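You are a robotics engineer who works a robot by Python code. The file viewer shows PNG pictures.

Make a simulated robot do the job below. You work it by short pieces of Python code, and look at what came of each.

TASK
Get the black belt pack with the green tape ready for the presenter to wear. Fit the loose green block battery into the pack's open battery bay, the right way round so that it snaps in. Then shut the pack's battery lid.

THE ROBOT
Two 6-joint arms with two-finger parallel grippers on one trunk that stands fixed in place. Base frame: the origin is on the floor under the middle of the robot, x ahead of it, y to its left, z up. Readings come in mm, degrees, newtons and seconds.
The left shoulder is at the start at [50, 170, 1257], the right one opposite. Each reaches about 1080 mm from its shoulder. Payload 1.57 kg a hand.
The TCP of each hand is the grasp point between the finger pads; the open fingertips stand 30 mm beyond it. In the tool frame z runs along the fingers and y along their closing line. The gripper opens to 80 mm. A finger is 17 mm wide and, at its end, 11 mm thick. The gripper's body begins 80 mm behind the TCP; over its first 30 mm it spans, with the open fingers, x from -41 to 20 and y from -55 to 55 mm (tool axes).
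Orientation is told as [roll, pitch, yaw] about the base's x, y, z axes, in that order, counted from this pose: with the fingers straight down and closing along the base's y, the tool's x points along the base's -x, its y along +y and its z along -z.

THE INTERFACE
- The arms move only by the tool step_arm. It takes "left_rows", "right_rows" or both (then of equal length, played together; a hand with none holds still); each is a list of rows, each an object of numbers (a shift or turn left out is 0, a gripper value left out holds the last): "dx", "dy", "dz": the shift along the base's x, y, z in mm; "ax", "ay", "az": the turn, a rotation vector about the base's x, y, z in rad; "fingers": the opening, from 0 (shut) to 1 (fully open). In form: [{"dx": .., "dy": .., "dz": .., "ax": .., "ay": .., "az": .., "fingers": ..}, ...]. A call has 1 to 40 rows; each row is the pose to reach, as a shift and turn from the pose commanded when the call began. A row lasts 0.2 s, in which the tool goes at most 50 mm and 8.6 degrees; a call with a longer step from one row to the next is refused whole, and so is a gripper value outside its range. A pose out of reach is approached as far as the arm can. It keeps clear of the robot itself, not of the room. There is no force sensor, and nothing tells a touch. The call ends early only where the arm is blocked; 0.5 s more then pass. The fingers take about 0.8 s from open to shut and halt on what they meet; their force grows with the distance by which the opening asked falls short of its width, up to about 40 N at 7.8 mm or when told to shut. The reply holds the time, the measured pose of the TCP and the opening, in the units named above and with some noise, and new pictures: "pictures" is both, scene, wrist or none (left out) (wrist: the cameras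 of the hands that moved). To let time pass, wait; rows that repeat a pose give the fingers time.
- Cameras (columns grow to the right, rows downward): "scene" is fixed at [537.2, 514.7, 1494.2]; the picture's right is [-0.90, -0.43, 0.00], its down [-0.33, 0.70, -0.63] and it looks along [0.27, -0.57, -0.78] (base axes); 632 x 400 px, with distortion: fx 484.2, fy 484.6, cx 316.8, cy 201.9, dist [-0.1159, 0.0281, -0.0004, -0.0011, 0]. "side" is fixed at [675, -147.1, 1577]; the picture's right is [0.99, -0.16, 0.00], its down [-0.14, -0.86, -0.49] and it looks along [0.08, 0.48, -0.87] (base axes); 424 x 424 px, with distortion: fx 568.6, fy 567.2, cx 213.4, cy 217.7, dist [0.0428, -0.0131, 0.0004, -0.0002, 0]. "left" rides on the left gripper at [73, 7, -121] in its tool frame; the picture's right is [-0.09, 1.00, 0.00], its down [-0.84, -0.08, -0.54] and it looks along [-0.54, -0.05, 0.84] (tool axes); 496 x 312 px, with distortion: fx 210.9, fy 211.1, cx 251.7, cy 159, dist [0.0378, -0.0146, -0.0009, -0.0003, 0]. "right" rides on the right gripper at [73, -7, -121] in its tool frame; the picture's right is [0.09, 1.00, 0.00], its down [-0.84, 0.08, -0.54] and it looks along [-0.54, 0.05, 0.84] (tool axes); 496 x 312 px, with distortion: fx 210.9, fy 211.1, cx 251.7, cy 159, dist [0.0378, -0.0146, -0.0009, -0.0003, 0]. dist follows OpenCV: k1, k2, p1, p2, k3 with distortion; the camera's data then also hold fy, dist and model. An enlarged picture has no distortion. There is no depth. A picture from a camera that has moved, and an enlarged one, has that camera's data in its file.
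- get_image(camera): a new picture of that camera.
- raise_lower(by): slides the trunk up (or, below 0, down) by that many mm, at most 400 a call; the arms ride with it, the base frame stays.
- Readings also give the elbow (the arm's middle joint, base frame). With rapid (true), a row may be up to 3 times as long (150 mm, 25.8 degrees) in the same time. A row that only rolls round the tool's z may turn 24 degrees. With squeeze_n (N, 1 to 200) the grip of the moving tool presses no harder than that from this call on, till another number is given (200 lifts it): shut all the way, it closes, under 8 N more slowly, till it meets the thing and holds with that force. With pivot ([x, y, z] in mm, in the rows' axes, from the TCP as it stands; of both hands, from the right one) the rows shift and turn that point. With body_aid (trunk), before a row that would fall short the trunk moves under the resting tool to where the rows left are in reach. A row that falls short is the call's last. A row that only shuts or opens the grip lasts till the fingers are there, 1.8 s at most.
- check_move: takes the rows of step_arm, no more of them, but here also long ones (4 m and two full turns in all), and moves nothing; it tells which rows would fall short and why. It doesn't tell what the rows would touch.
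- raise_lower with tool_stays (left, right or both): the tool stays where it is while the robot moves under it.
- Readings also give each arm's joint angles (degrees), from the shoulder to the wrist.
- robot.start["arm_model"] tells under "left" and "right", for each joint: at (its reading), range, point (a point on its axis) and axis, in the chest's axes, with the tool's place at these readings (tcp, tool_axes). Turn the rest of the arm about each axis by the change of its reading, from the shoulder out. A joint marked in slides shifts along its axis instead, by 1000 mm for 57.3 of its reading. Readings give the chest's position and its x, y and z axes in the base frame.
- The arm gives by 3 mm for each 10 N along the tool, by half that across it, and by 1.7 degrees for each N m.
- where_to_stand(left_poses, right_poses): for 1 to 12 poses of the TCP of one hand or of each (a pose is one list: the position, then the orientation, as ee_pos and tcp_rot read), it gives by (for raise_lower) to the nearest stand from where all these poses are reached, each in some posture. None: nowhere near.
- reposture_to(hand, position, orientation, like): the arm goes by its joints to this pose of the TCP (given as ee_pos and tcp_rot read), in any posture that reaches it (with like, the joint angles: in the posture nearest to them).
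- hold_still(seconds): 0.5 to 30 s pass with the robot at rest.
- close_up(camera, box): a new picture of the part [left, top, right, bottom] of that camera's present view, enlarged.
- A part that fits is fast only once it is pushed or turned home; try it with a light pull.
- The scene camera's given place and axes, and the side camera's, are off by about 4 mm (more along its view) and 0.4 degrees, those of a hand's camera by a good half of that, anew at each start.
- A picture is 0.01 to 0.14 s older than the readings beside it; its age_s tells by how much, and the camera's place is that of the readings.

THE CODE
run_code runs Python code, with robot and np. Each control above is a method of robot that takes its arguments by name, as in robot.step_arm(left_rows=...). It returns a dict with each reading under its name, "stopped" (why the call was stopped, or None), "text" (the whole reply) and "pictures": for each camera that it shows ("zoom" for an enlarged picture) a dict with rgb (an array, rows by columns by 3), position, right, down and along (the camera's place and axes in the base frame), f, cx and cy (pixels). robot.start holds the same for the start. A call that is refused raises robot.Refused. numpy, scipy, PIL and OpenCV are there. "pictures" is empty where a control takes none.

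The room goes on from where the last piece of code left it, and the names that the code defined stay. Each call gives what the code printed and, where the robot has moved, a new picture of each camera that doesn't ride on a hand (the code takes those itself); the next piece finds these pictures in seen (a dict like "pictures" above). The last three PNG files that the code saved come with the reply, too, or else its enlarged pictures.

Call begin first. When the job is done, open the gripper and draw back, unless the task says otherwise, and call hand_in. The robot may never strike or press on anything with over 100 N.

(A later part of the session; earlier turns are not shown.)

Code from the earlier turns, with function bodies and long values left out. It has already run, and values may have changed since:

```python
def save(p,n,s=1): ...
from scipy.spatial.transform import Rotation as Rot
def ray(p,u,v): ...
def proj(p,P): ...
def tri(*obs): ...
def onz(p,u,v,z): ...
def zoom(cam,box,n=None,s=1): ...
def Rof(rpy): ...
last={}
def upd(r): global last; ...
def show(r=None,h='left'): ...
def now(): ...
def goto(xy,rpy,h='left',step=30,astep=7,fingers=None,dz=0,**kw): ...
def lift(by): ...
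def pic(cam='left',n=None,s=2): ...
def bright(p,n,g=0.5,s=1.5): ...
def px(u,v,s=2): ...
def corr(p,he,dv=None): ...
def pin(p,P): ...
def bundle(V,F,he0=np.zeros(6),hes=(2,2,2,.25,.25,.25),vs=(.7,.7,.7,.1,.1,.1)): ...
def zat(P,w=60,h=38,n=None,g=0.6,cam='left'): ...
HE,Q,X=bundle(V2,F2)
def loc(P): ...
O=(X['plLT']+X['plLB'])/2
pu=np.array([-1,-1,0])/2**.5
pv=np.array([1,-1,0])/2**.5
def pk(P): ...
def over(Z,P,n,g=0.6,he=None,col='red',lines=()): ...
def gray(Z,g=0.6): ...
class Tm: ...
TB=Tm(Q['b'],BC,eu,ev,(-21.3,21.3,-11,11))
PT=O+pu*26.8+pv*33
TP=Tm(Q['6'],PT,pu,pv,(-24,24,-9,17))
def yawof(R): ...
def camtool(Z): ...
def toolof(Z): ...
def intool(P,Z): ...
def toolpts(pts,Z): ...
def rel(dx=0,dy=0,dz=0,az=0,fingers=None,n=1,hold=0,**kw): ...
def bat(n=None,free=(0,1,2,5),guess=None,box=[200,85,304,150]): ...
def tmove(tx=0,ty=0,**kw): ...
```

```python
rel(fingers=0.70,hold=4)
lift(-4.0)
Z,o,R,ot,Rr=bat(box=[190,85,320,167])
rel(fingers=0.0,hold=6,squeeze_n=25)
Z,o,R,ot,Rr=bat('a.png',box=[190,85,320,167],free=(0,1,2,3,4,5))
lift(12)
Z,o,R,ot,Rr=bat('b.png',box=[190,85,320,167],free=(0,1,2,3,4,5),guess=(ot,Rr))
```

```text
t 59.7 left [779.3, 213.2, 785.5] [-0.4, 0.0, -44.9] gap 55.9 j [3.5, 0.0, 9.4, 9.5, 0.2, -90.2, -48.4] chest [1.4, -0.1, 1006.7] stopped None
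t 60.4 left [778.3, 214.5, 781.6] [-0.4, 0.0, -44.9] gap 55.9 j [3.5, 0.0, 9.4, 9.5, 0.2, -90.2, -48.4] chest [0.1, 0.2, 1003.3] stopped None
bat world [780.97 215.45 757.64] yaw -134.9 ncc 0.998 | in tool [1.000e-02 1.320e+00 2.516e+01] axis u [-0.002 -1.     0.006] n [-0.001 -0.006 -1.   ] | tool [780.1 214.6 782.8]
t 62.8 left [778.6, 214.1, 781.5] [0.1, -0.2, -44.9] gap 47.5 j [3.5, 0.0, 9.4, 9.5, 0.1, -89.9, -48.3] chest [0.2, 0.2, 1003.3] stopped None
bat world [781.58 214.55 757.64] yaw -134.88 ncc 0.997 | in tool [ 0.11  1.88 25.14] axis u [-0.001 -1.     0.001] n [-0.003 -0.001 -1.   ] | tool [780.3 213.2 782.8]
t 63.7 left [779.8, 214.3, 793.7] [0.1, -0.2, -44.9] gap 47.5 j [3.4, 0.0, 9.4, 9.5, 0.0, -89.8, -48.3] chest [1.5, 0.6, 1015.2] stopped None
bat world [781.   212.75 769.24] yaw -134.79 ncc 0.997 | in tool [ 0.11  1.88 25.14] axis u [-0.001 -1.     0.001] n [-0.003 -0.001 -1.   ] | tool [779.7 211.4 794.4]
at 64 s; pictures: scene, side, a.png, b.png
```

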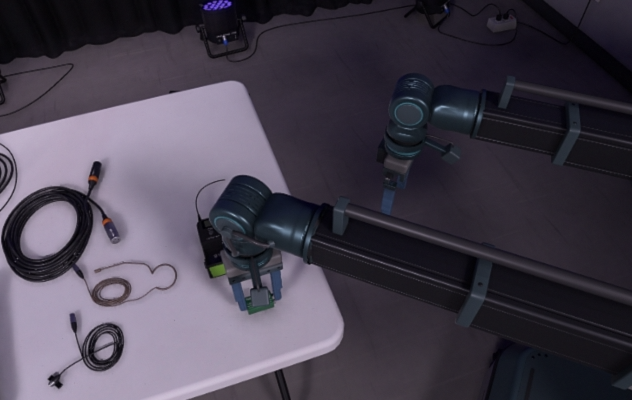

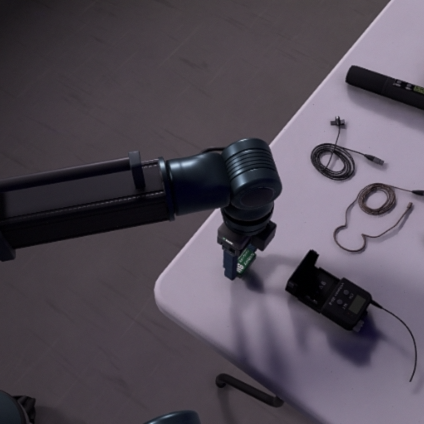

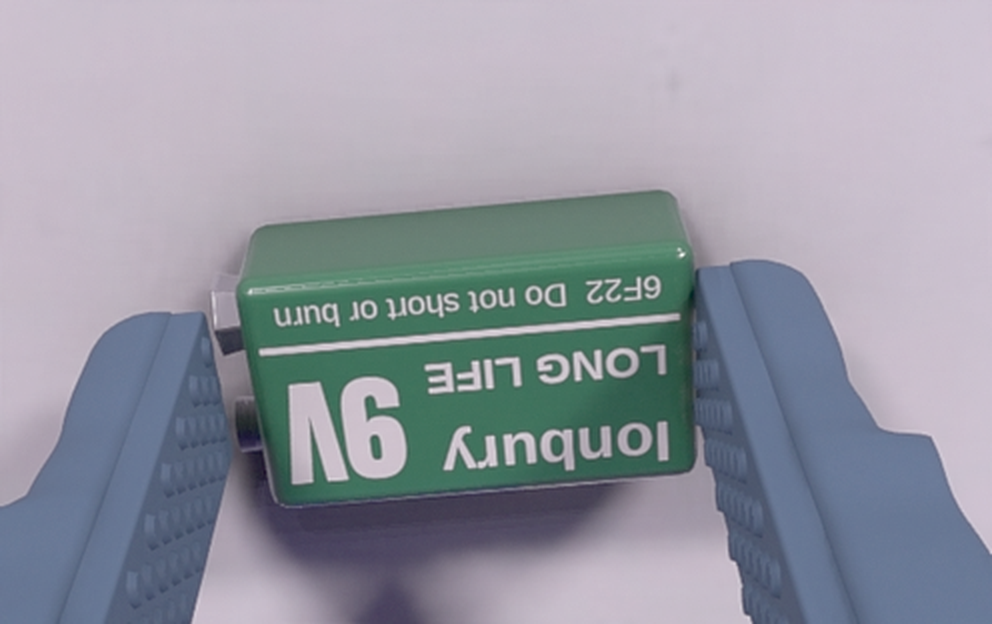

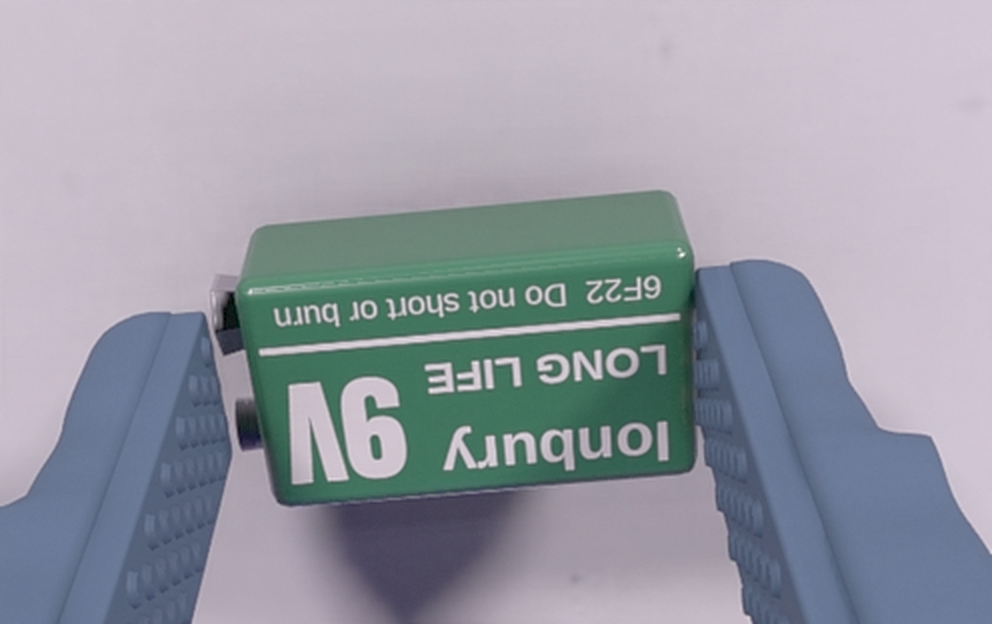

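```python
GB=(ot,Rr)
lift(60)
tgt=O+pu*26.3
goto(tgt[:2],[0,0,-45],step=15)
Z=zoom('left',[170,60,340,167]);bright(Z,'a.png',0.5,2)
print(toolof(Z)[0],pk(toolof(Z)[0]))
```

```text
t 65.0 left [777.7, 214.3, 854.8] [0.1, -0.2, -44.9] gap 47.5 j [3.5, 0.0, 9.4, 9.5, 0.0, -89.9, -48.4] chest [2.3, 1.7, 1076.3] stopped None
t 67.3 left [891.7, 153.0, 853.0] [0.1, -0.1, -44.9] gap 47.5 j [-1.1, 0.0, 12.6, 12.7, 0.0, -89.9, -43.7] chest [2.3, 1.6, 1076.3] stopped None
[892.95687911 153.09818587 853.9360884 ] [ 26.7   1.2 853.9]
at 67 s; pictures: scene, side, a.png
```

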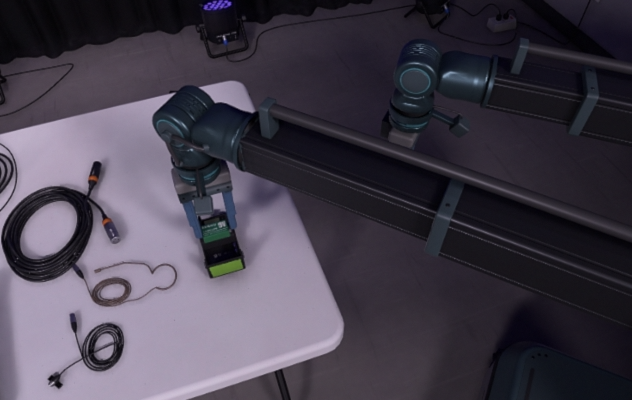

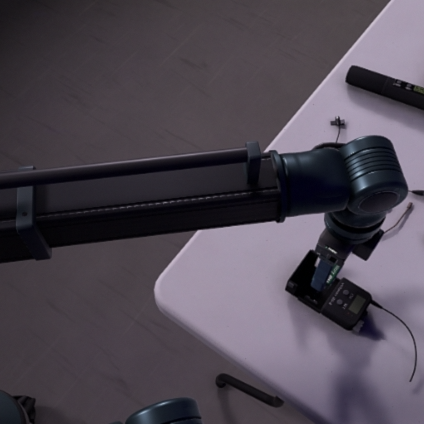

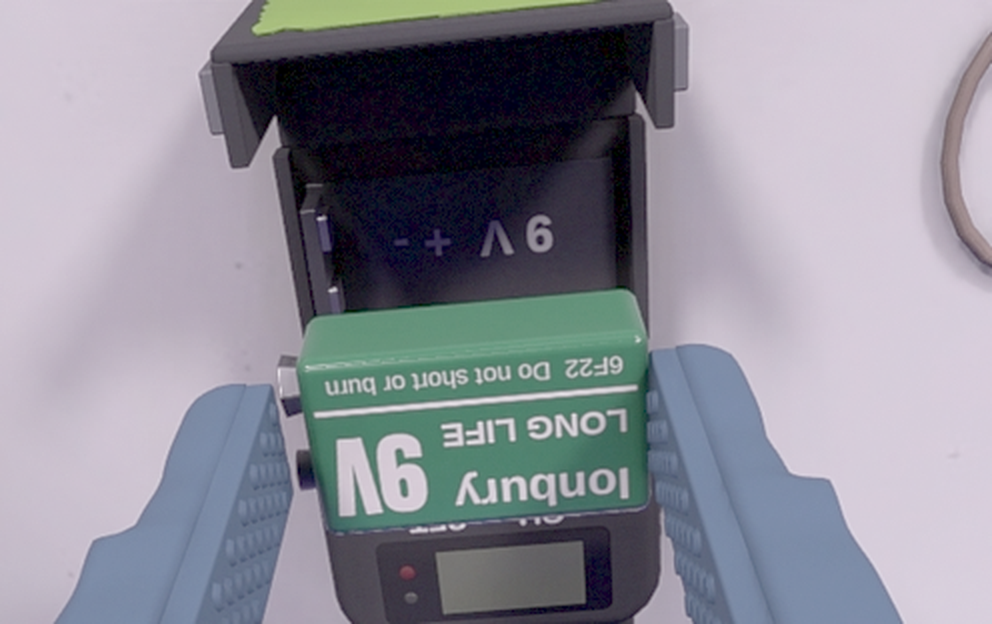

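```python
def P3(u,v,z): return np.array([*(O+pu*u+pv*v)[:2],z])
def both(n=None,box=[175,80,335,180],free=(0,1,2,5),g=0.5,guess=None):
    global GB
    Z=zoom('left',box);q=corr(Z,HE);p,Rt=toolof(Z)
    G=GB if guess is None else guess
    o,R,c=TB.fit(q,p+Rt@G[0],Rt@G[1],free=(0,1,2,3,4,5),search=3)
    o2,R2,c2=TP.fit(q,free=free,search=4,mask=lambda A,B:(B>-6.5)&(abs(A)<21))
    d=(o-o2)@R2+np.array([26.8,33,772.2]);Rr=R2.T@R
    print('pack',(o2-PT).round(2),'yaw',yawof(R2).round(2),c2,'| bat in tool',((o-p)@Rt).round(2),c,'| bat(body ctr top) in pack',d.round(2),'overall u',round(d[0]+1.88,2),'rot',np.degrees(Rot.from_matrix(Rr).as_rotvec()).round(2))
    if n: bright(Z,n,g,2)
    return Z,d,Rr
lift(-42)
Z,d,Rr=both('a.png')
```

```text
t 68.4 left [893.5, 154.1, 812.0] [0.0, 0.2, -44.8] gap 47.5 j [-1.1, 0.0, 12.6, 12.7, 0.0, -90.0, -43.8] chest [1.1, 0.0, 1033.3] stopped None
pack [1.44 0.5  0.44] yaw -134.98 0.839 | bat in tool [ 0.14  1.87 25.15] 0.995 | bat(body ctr top) in pack [ 25.21   1.28 786.3 ] overall u 27.09 rot [-0.23 -0.01  0.11]
at 68 s; pictures: scene, side, a.png
```

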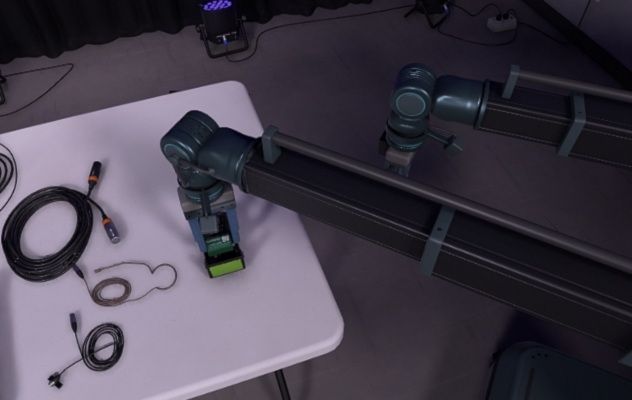

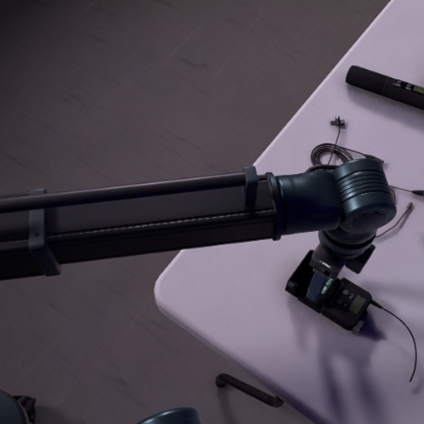

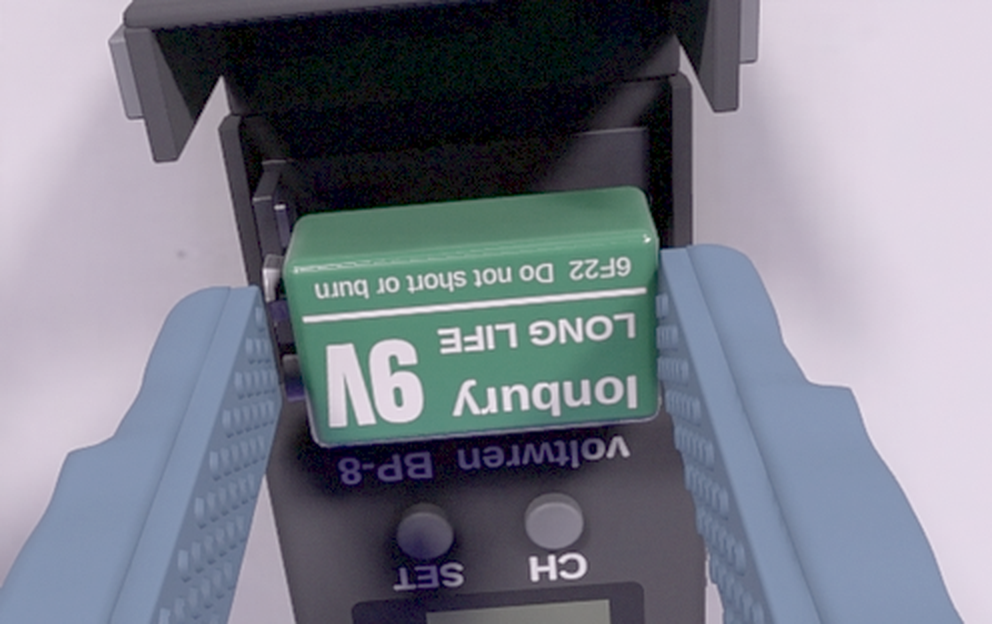

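```python
def pmove(du,dv,**kw):
    d=pu*du+pv*dv;return rel(dx=d[0],dy=d[1],hold=1,**kw)
pmove(-1.2,-1.2)
lift(-6)
Z,d,Rr=both('a.png')
```

```text
t 69.1 left [893.2, 155.2, 811.2] [-0.1, 0.1, -44.8] gap 47.5 j [-1.0, 0.0, 12.6, 12.7, 0.0, -90.0, -43.8] chest [1.1, 0.0, 1033.3] stopped None
t 69.7 left [892.3, 156.1, 805.2] [-0.1, 0.2, -44.8] gap 47.5 j [-1.0, 0.0, 12.6, 12.7, 0.0, -90.0, -43.8] chest [0.9, 0.2, 1026.0] stopped None
pack [-0.72 -1.06  1.55] yaw -135.0 0.886 | bat in tool [ 0.14  1.87 25.15] 0.995 | bat(body ctr top) in pack [2.4390e+01 4.9000e-01 7.7996e+02] overall u 26.27 rot [-0.18 -0.08  0.12]
at 70 s; pictures: scene, side, a.png
```

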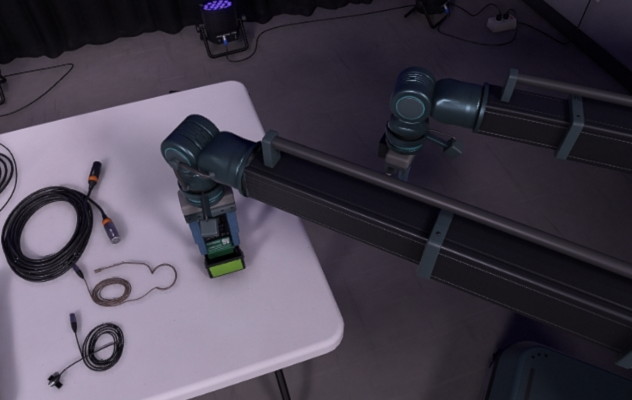

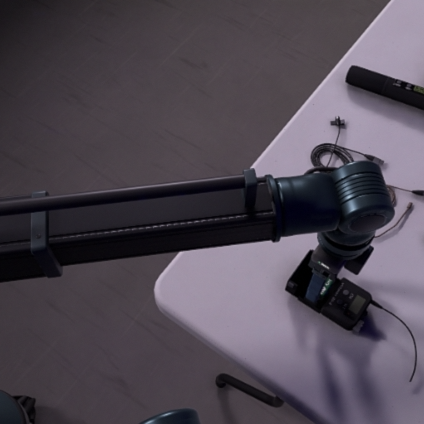

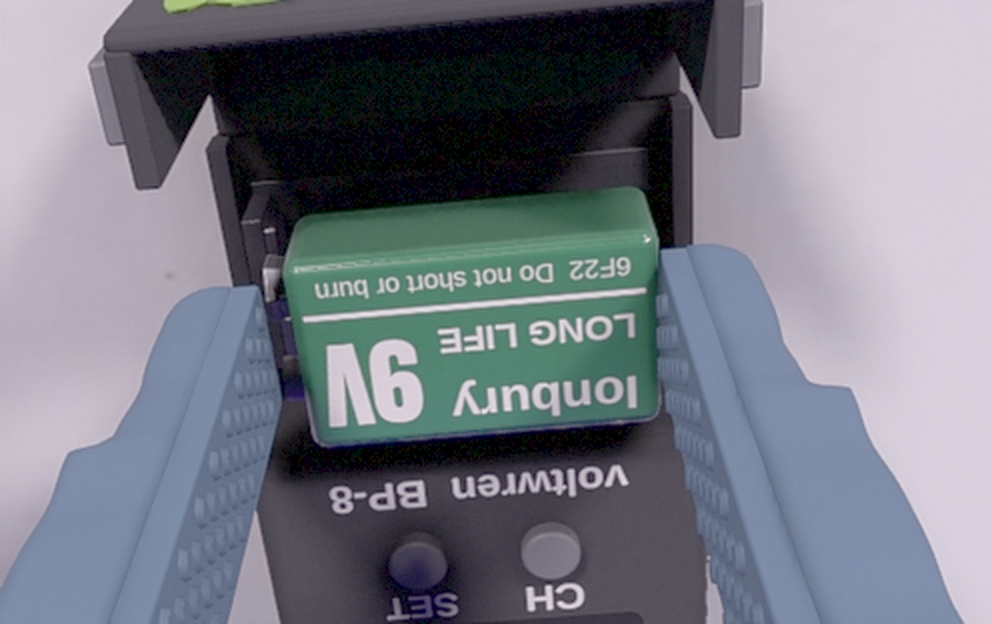

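```python
np.set_printoptions(suppress=True)
pmove(-0.2,-0.4)
for s,nm in((-4,'a.png'),(-4,'b.png'),(-3,'c.png')):
    lift(s)
    z0=d[2]
    Z,d,Rr=both(nm)
    if z0-d[2]<-s-1.5: print('stalled');break
```

```text
t 70.2 left [892.2, 156.5, 806.0] [-0.1, 0.1, -44.8] gap 47.5 j [-1.0, 0.0, 12.6, 12.7, 0.0, -90.0, -43.9] chest [0.8, 0.2, 1026.3] stopped None
t 70.8 left [892.4, 156.2, 801.4] [-0.1, 0.2, -44.8] gap 47.5 j [-1.0, 0.0, 12.6, 12.7, 0.0, -90.0, -43.9] chest [2.4, 0.3, 1023.7] stopped None
pack [ 1.22 -0.02 -0.13] yaw -135.09 0.74 | bat in tool [ 0.14  1.87 25.15] 0.995 | bat(body ctr top) in pack [ 23.87   0.23 775.61] overall u 25.75 rot [-0.2   0.07  0.24]
t 71.7 left [892.2, 156.4, 798.5] [-0.1, 0.1, -44.8] gap 47.5 j [-0.9, 0.0, 12.6, 12.7, 0.0, -90.0, -43.9] chest [2.0, 0.2, 1019.4] stopped None
pack [ 1.36  0.04 -0.43] yaw -135.24 0.535 | bat in tool [ 0.14  1.87 25.15] 0.995 | bat(body ctr top) in pack [ 23.98  -1.12 773.15] overall u 25.86 rot [-0.09 -0.    0.28]
stalled
at 72 s; pictures: scene, side, a.png, b.png
```

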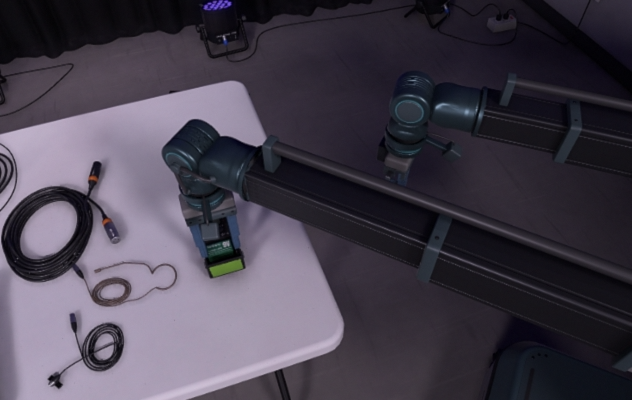

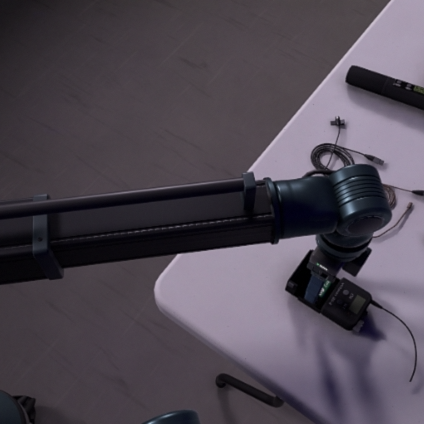

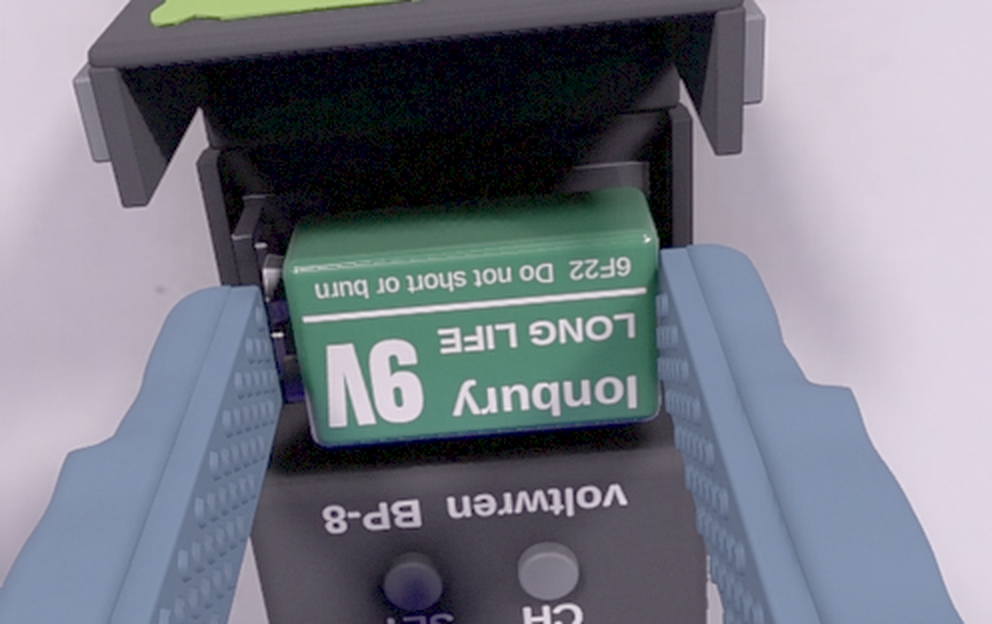

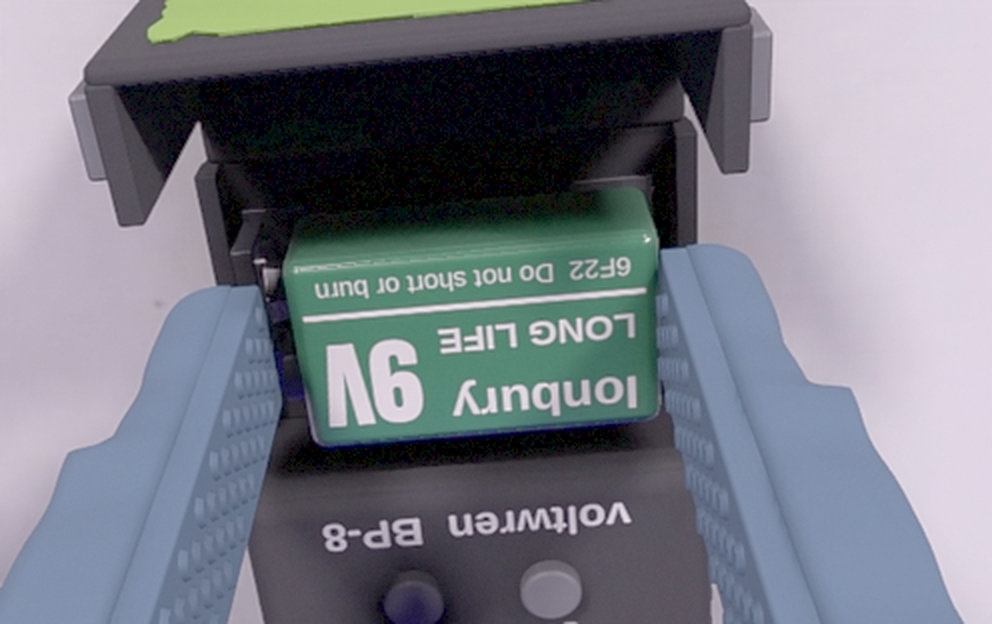

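```python
BX=[170,95,346,205]
Z,d,Rr=both('a.png',box=BX)
Z,d,Rr=both(box=BX)
```

```text
pack [1.06 0.43 0.35] yaw -135.11 0.878 | bat in tool [ 0.16  1.86 25.17] 0.993 | bat(body ctr top) in pack [ 23.98  -0.65 772.35] overall u 25.86 rot [-0.11 -0.02  0.15]
pack [1.06 0.43 0.35] yaw -135.11 0.878 | bat in tool [ 0.16  1.86 25.17] 0.993 | bat(body ctr top) in pack [ 23.98  -0.64 772.35] overall u 25.86 rot [-0.11 -0.02  0.15]
at 72 s; pictures: a.png
```

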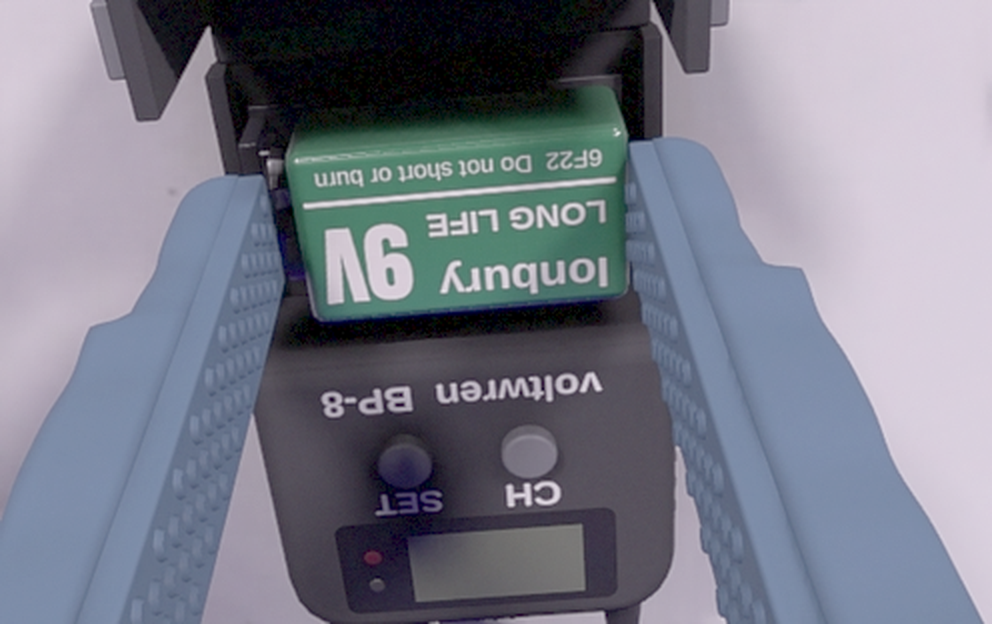

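```python
pmove(0.4,0.5)
for s,nm in((-2.5,'a.png'),(-2,'b.png'),(-2,'c.png')):
    lift(s)
    Z,d,Rr=both(nm,box=BX)
```

```text
t 72.3 left [892.6, 155.2, 798.9] [-0.1, 0.1, -44.8] gap 47.5 j [-1.0, 0.0, 12.6, 12.7, 0.0, -90.0, -43.9] chest [2.0, 0.2, 1019.4] stopped None
t 72.8 left [891.9, 155.1, 795.4] [-0.1, 0.2, -44.8] gap 47.5 j [-1.0, 0.0, 12.6, 12.7, 0.0, -90.0, -43.9] chest [1.9, 0.1, 1017.6] stopped None
pack [0.47 0.14 1.4 ] yaw -134.98 0.874 | bat in tool [ 0.16  1.85 25.17] 0.993 | bat(body ctr top) in pack [ 24.58   0.05 770.06] overall u 26.46 rot [-0.2   0.    0.15]
t 73.6 left [892.6, 154.5, 794.3] [-0.1, 0.1, -44.8] gap 47.5 j [-1.0, 0.0, 12.6, 12.7, 0.0, -90.0, -43.9] chest [1.6, 0.2, 1016.6] stopped None
pack [1.48 0.76 1.83] yaw -135.0 0.873 | bat in tool [ 0.16  1.85 25.18] 0.993 | bat(body ctr top) in pack [ 24.12   0.53 767.7 ] overall u 26.0 rot [-0.16 -0.09  0.13]
t 74.1 left [892.6, 154.8, 792.2] [0.0, -0.1, -44.8] gap 47.5 j [-1.0, 0.0, 12.6, 12.7, 0.1, -89.9, -43.9] chest [1.6, 0.4, 1013.4] stopped None
pack [ 0.14  0.82 -0.2 ] yaw -135.09 0.871 | bat in tool [ 0.16  1.86 25.16] 0.992 | bat(body ctr top) in pack [ 24.36   0.54 766.73] overall u 26.24 rot [0.07 0.02 0.18]
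at 74 s; pictures: scene, side, a.png, b.png, c.png
```

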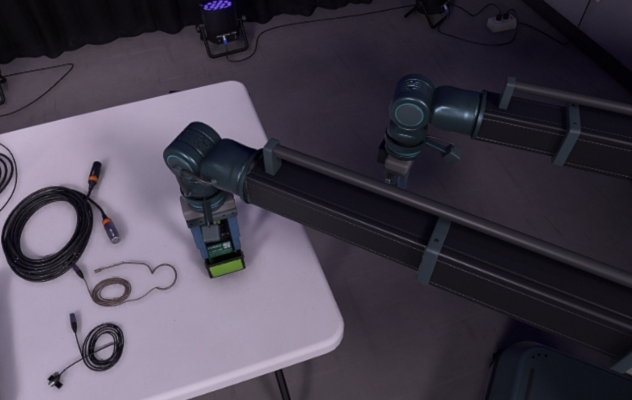

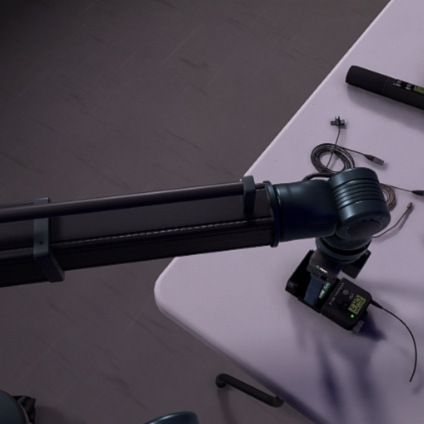

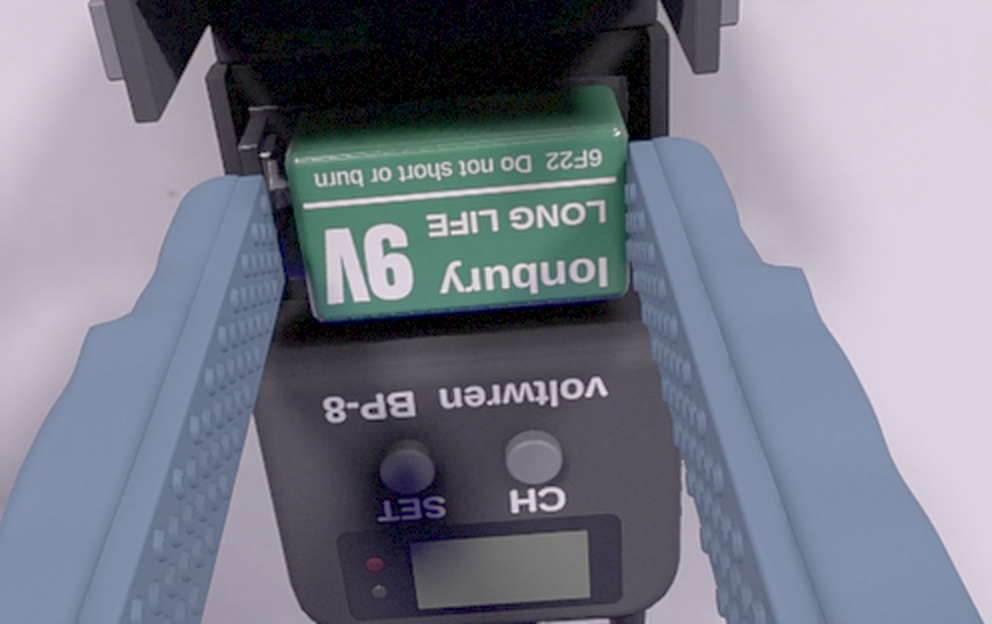

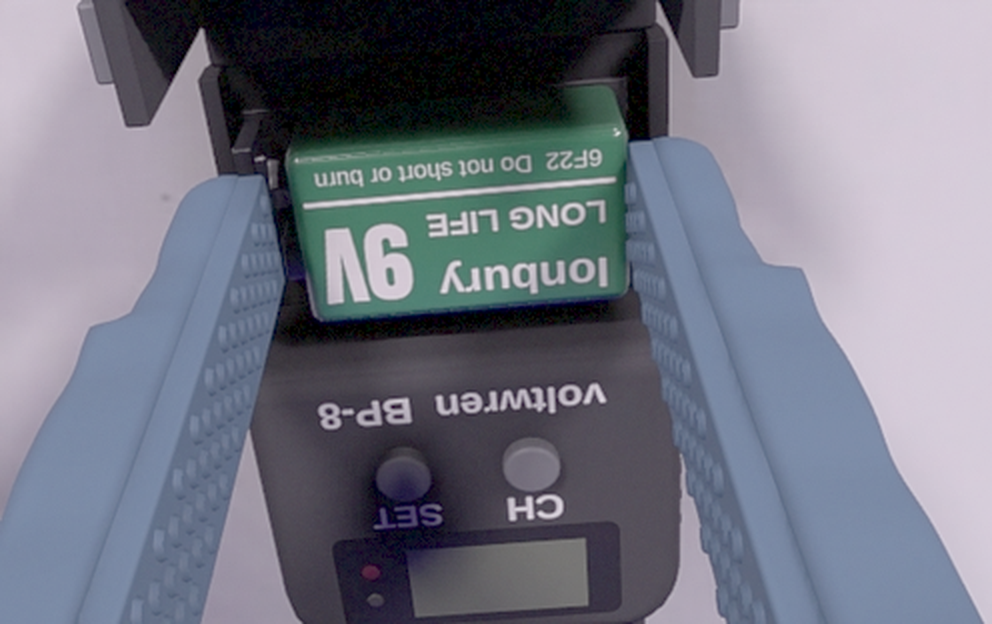

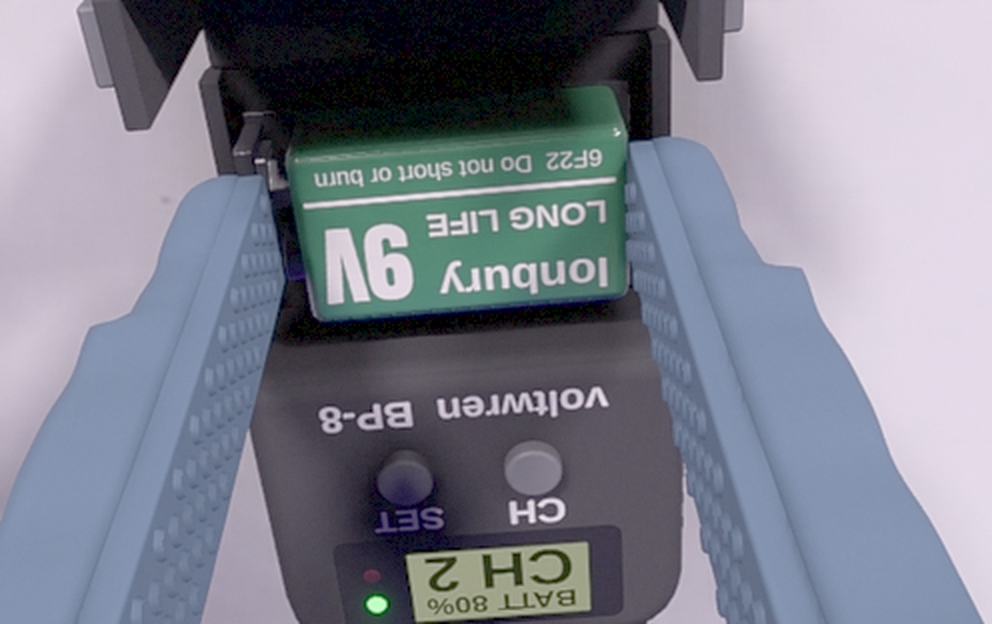

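```python
lift(-2)
Z,d,Rr=both('a.png',box=BX)
lift(3.2)
Z,d,Rr=both(box=BX)
lift(2.5)
Z,d,Rr=both('b.png',box=BX,free=(0,1,2,3,4,5))
```

```text
t 75.0 left [890.9, 156.2, 790.9] [0.1, 0.0, -44.8] gap 47.5 j [-1.0, 0.0, 12.6, 12.7, -0.1, -89.9, -43.9] chest [-0.4, 0.7, 1010.8] stopped None
pack [-2.37  4.28  3.39] yaw -135.91 0.708 | bat in tool [ 0.36  1.87 24.41] 0.994 | bat(body ctr top) in pack [ 25.07   2.51 762.28] overall u 26.95 rot [3.56 0.08 1.08]
t 75.7 left [892.4, 155.0, 791.4] [-0.1, 0.3, -44.8] gap 47.5 j [-1.1, 0.0, 12.6, 12.7, -0.3, -90.2, -43.7] chest [1.3, -0.3, 1012.6] stopped None
pack [-1.08  1.13  4.54] yaw -135.32 0.756 | bat in tool [ 0.37  1.86 24.36] 0.993 | bat(body ctr top) in pack [ 24.33   1.34 763.73] overall u 26.21 rot [ 3.56 -0.23  0.51]
t 76.5 left [891.9, 155.5, 793.8] [-0.1, 0.3, -44.8] gap 47.5 j [-1.1, 0.0, 12.6, 12.7, -0.2, -90.2, -43.8] chest [1.6, 1.4, 1015.7] stopped None
pack [ 0.52 -0.08  3.95] yaw -134.78 0.89 | bat in tool [ 0.37  1.86 24.37] 0.993 | bat(body ctr top) in pack [ 23.83  -0.64 768.29] overall u 25.71 rot [ 0.02 -0.37 -0.07]
at 77 s; pictures: scene, side, a.png, b.png
```

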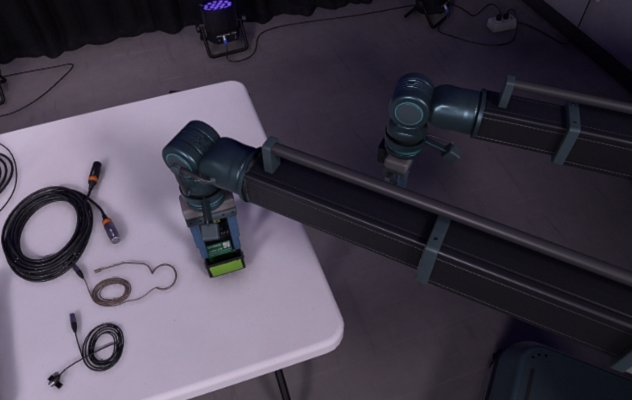

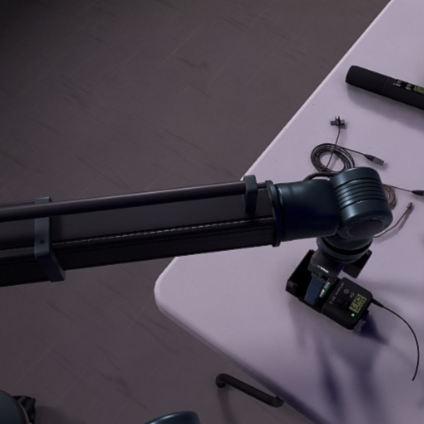

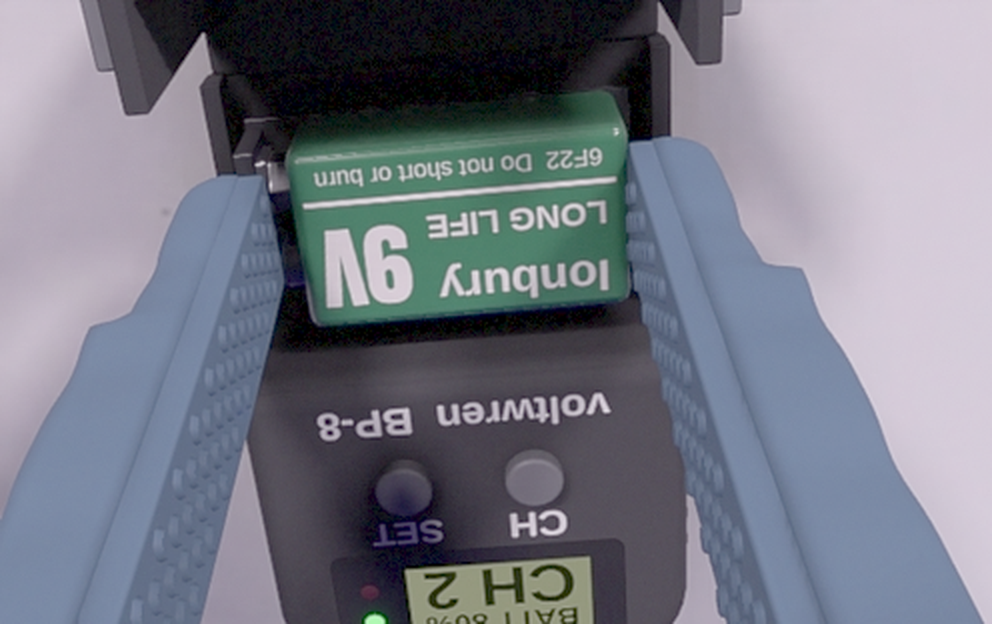

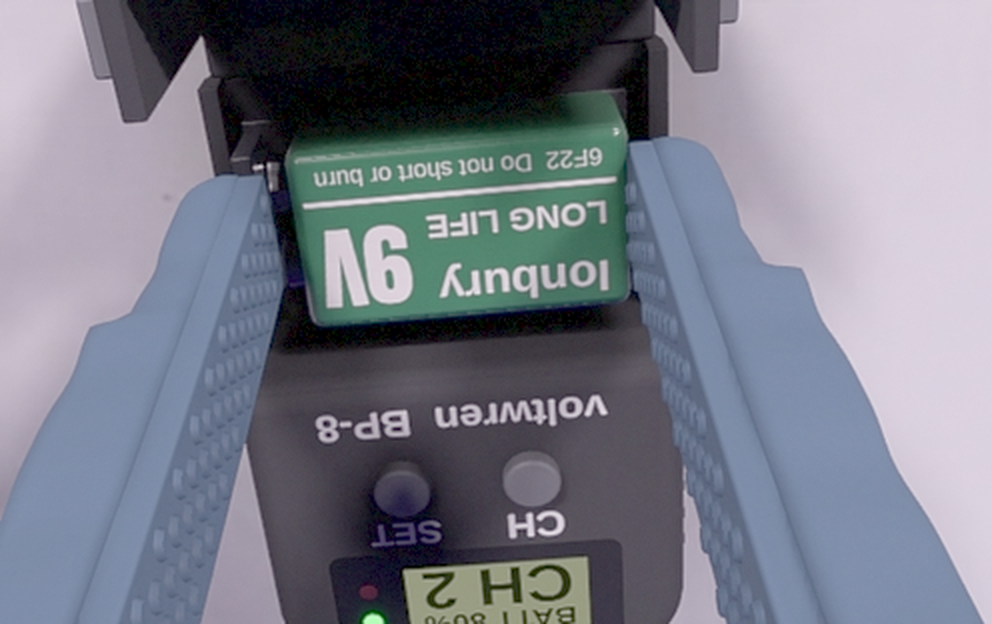

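```python
lift(-2.2)
rel(fingers=0.0,hold=3,squeeze_n=3)
rel(fingers=0.68,hold=5)
Z,d,Rr=both('a.png',box=BX,free=(0,1,2,3,4,5))
lift(50)
rel(fingers=1.0,hold=3,squeeze_n=200)
Z=zat(P3(26.8,5,765),70,44,'b.png',0.5)
```

```text
t 77.1 left [892.4, 154.7, 793.5] [-0.1, 0.3, -44.8] gap 47.5 j [-1.1, 0.0, 12.6, 12.7, -0.2, -90.2, -43.8] chest [2.3, -0.2, 1014.4] stopped None
t 78.5 left [892.7, 154.9, 793.6] [-0.1, 0.4, -44.9] gap 48.2 j [-1.1, 0.0, 12.6, 12.7, -0.2, -90.4, -43.8] chest [2.3, -0.3, 1014.5] stopped None
t 81.0 left [892.5, 154.6, 793.8] [-0.3, 0.2, -44.8] gap 55.1 j [-1.0, 0.0, 12.6, 12.7, 0.0, -90.1, -43.8] chest [2.1, -0.3, 1014.5] stopped None
pack [ 2.12 -1.94 -0.66] yaw -134.83 0.898 | bat in tool [-0.57  1.81 25.5 ] 0.994 | bat(body ctr top) in pack [ 23.83  -0.66 768.32] overall u 25.71 rot [-0.05 -0.31 -0.07]
t 82.4 left [890.6, 154.9, 842.6] [-0.4, 0.3, -44.8] gap 52.8 j [-1.0, 0.0, 12.6, 12.7, 0.0, -90.3, -43.8] chest [1.2, 0.3, 1065.4] stopped None
t 83.8 left [890.6, 154.6, 842.7] [-0.3, 0.5, -44.8] gap 80.0 j [-1.0, 0.0, 12.6, 12.7, 0.0, -90.4, -43.8] chest [1.2, 0.3, 1065.4] stopped None
at 84 s; pictures: scene, side, a.png, b.png
```

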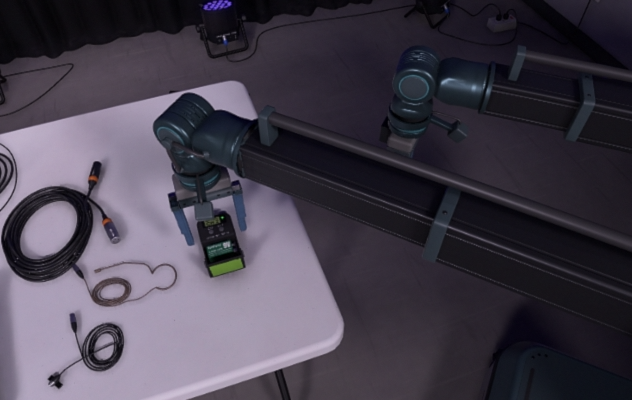

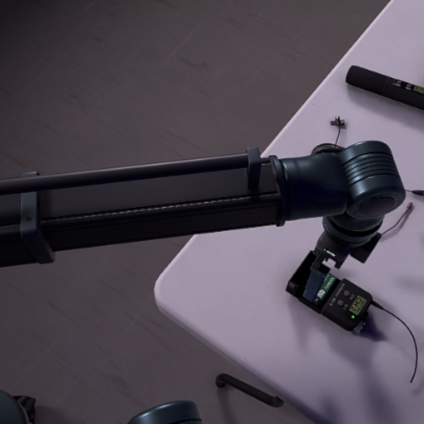

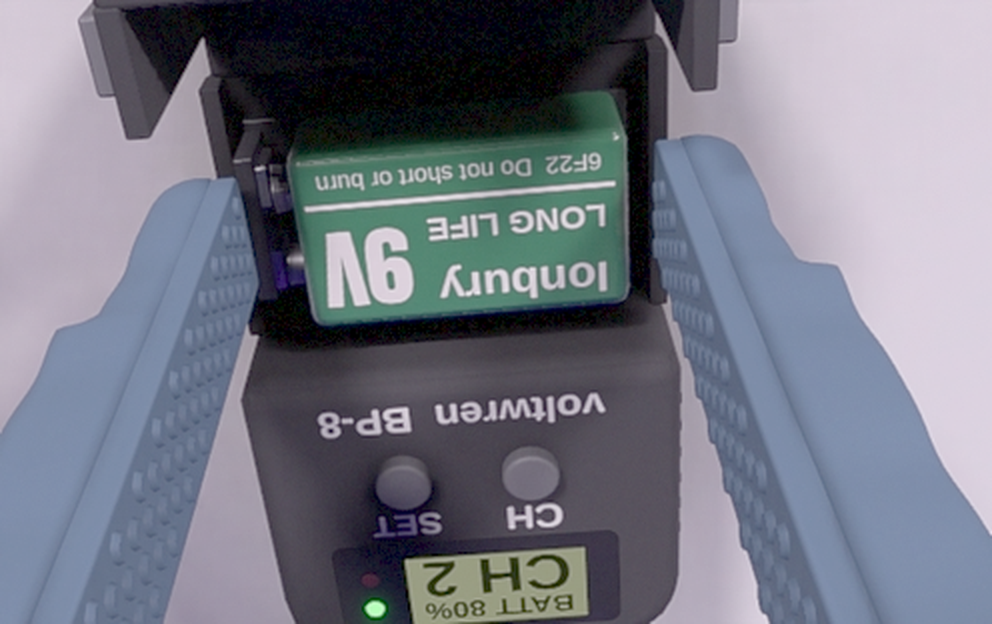

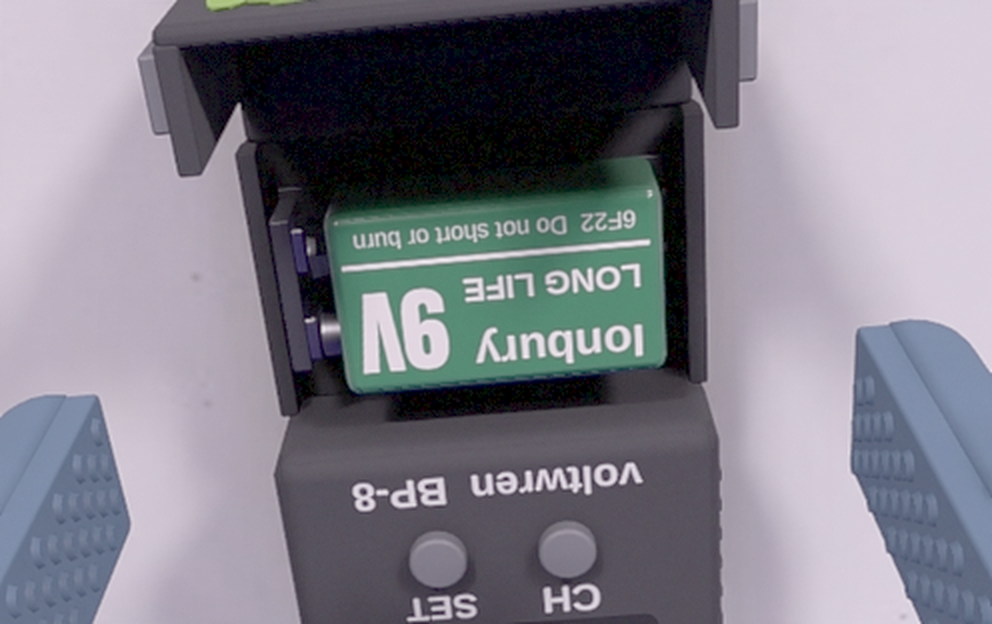

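```python
Z=zat(P3(26.8,20,770),70,44)
q=corr(Z,HE);o2,R2,c2=TP.fit(q,search=4);print('pack shift',((o2-PT)@np.stack([pu,pv,[0,0,1]],1)).round(2),yawof(R2),c2)
rel(fingers=0.0,hold=4)
t=P3(26.8,-58,0)
goto(t[:2],[0,0,-45],step=15)
lift(813.5-last['left_ee_pos'][2])
Z=zoom('left',[170,75,346,185]);bright(Z,'a.png',0.6,2);print(pk(toolof(Z)[0]),pk(last['left_ee_pos']))
S1=zoom('side',[265,235,365,335],'b.png',1.5)
```

```text
pack shift [0.6  1.38 0.77] -134.87721547910866 0.952
t 86.0 left [892.6, 154.8, 842.7] [-0.2, 0.5, -44.8] gap 0.0 j [-1.1, 0.0, 12.6, 12.7, -0.1, -90.3, -43.8] chest [1.2, 0.3, 1065.4] stopped None
t 87.6 left [850.5, 195.1, 842.4] [0.1, -0.3, -45.3] gap 0.0 j [1.8, 0.0, 11.4, 11.4, 0.2, -89.7, -47.1] chest [1.2, 0.4, 1065.4] stopped None
t 88.6 left [849.9, 193.0, 813.9] [0.1, -0.3, -45.3] gap 0.0 j [1.8, 0.0, 11.3, 11.4, 0.2, -89.7, -47.1] chest [1.4, 0.9, 1035.8] stopped None
[ 29.2 -58.  814.7] [ 29.  -57.5 813.9]
at 89 s; pictures: scene, side, a.png, b.png
```

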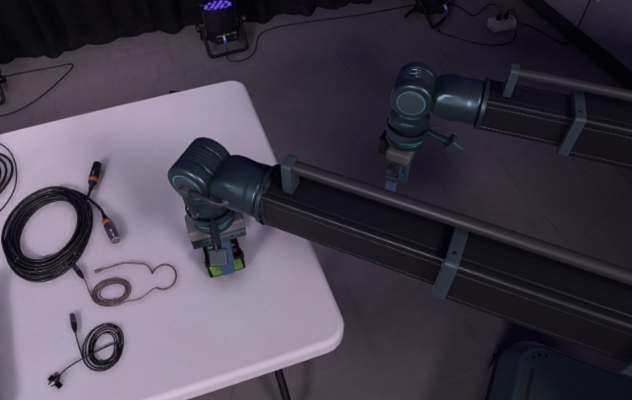

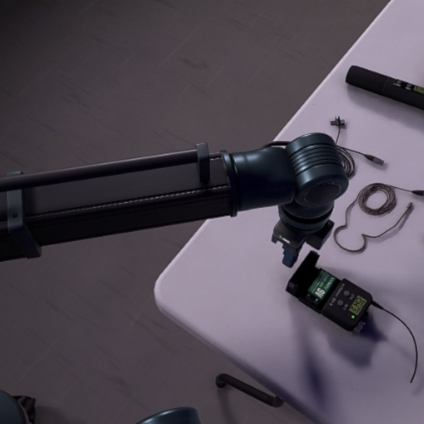

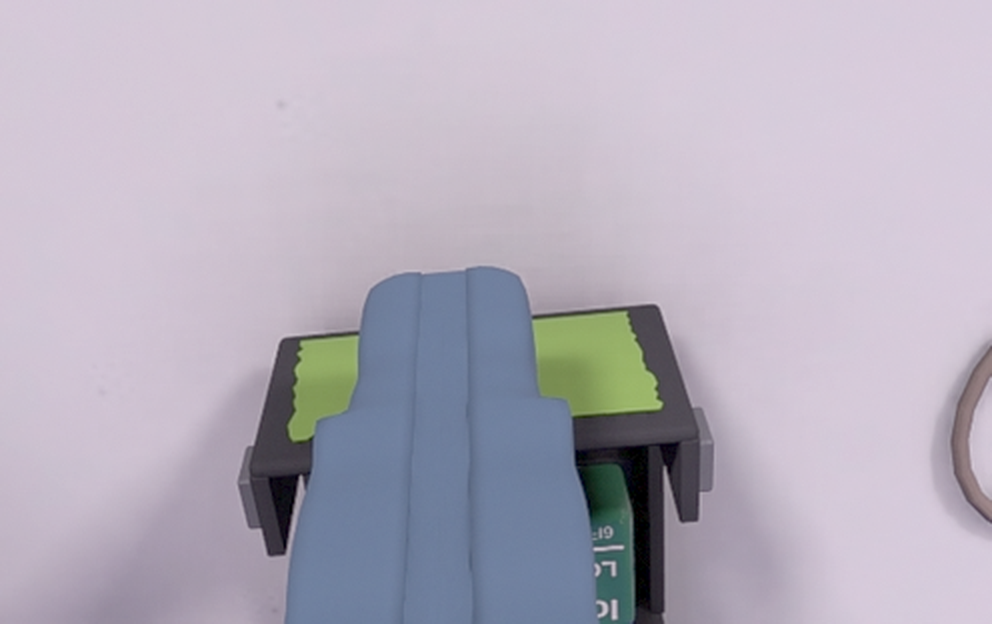

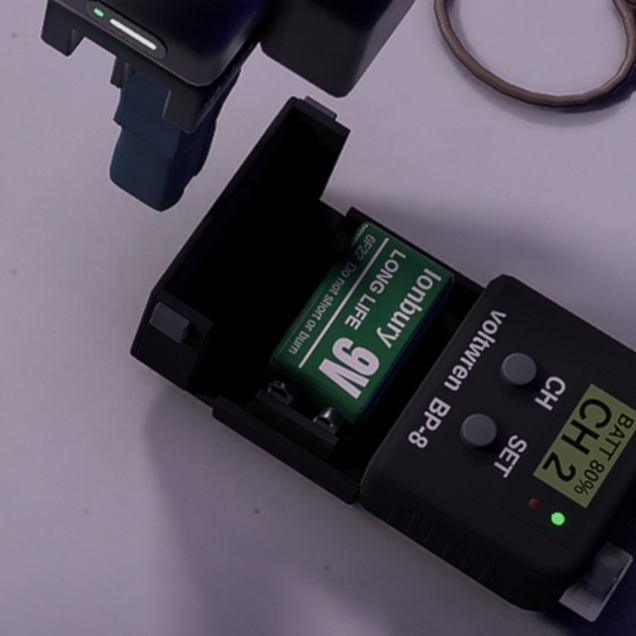

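```python
def look(na='a.png',nb='b.png'):
    Z=zoom('left',[165,75,357,196]);bright(Z,na,0.6,2);print('tool',pk(toolof(Z)[0]),pk(last['left_ee_pos']))
    S=zoom('side',[275,240,385,350]);bright(S,nb,0.6,1.6);return Z,S
pmove(-1.5,12,n=4)
lift(2)
pmove(0,6,n=3)
Z,S2=look()
```

```text
t 89.9 left [859.3, 186.4, 813.1] [0.1, -0.3, -45.3] gap 0.0 j [1.2, 0.0, 11.6, 11.7, 0.2, -89.7, -46.5] chest [1.5, 0.9, 1035.8] stopped None
t 90.7 left [859.0, 186.2, 816.4] [0.1, -0.3, -45.3] gap 0.0 j [1.2, 0.0, 11.6, 11.7, 0.2, -89.7, -46.5] chest [2.0, 0.3, 1037.9] stopped None
t 91.8 left [863.5, 181.3, 816.3] [0.1, -0.3, -45.3] gap 0.0 j [0.9, 0.0, 11.7, 11.8, 0.2, -89.7, -46.2] chest [1.9, 0.3, 1037.9] stopped None
tool [ 27.7 -39.7 815.9] [ 27.6 -39.6 816.3]
at 92 s; pictures: scene, side, a.png, b.png
```

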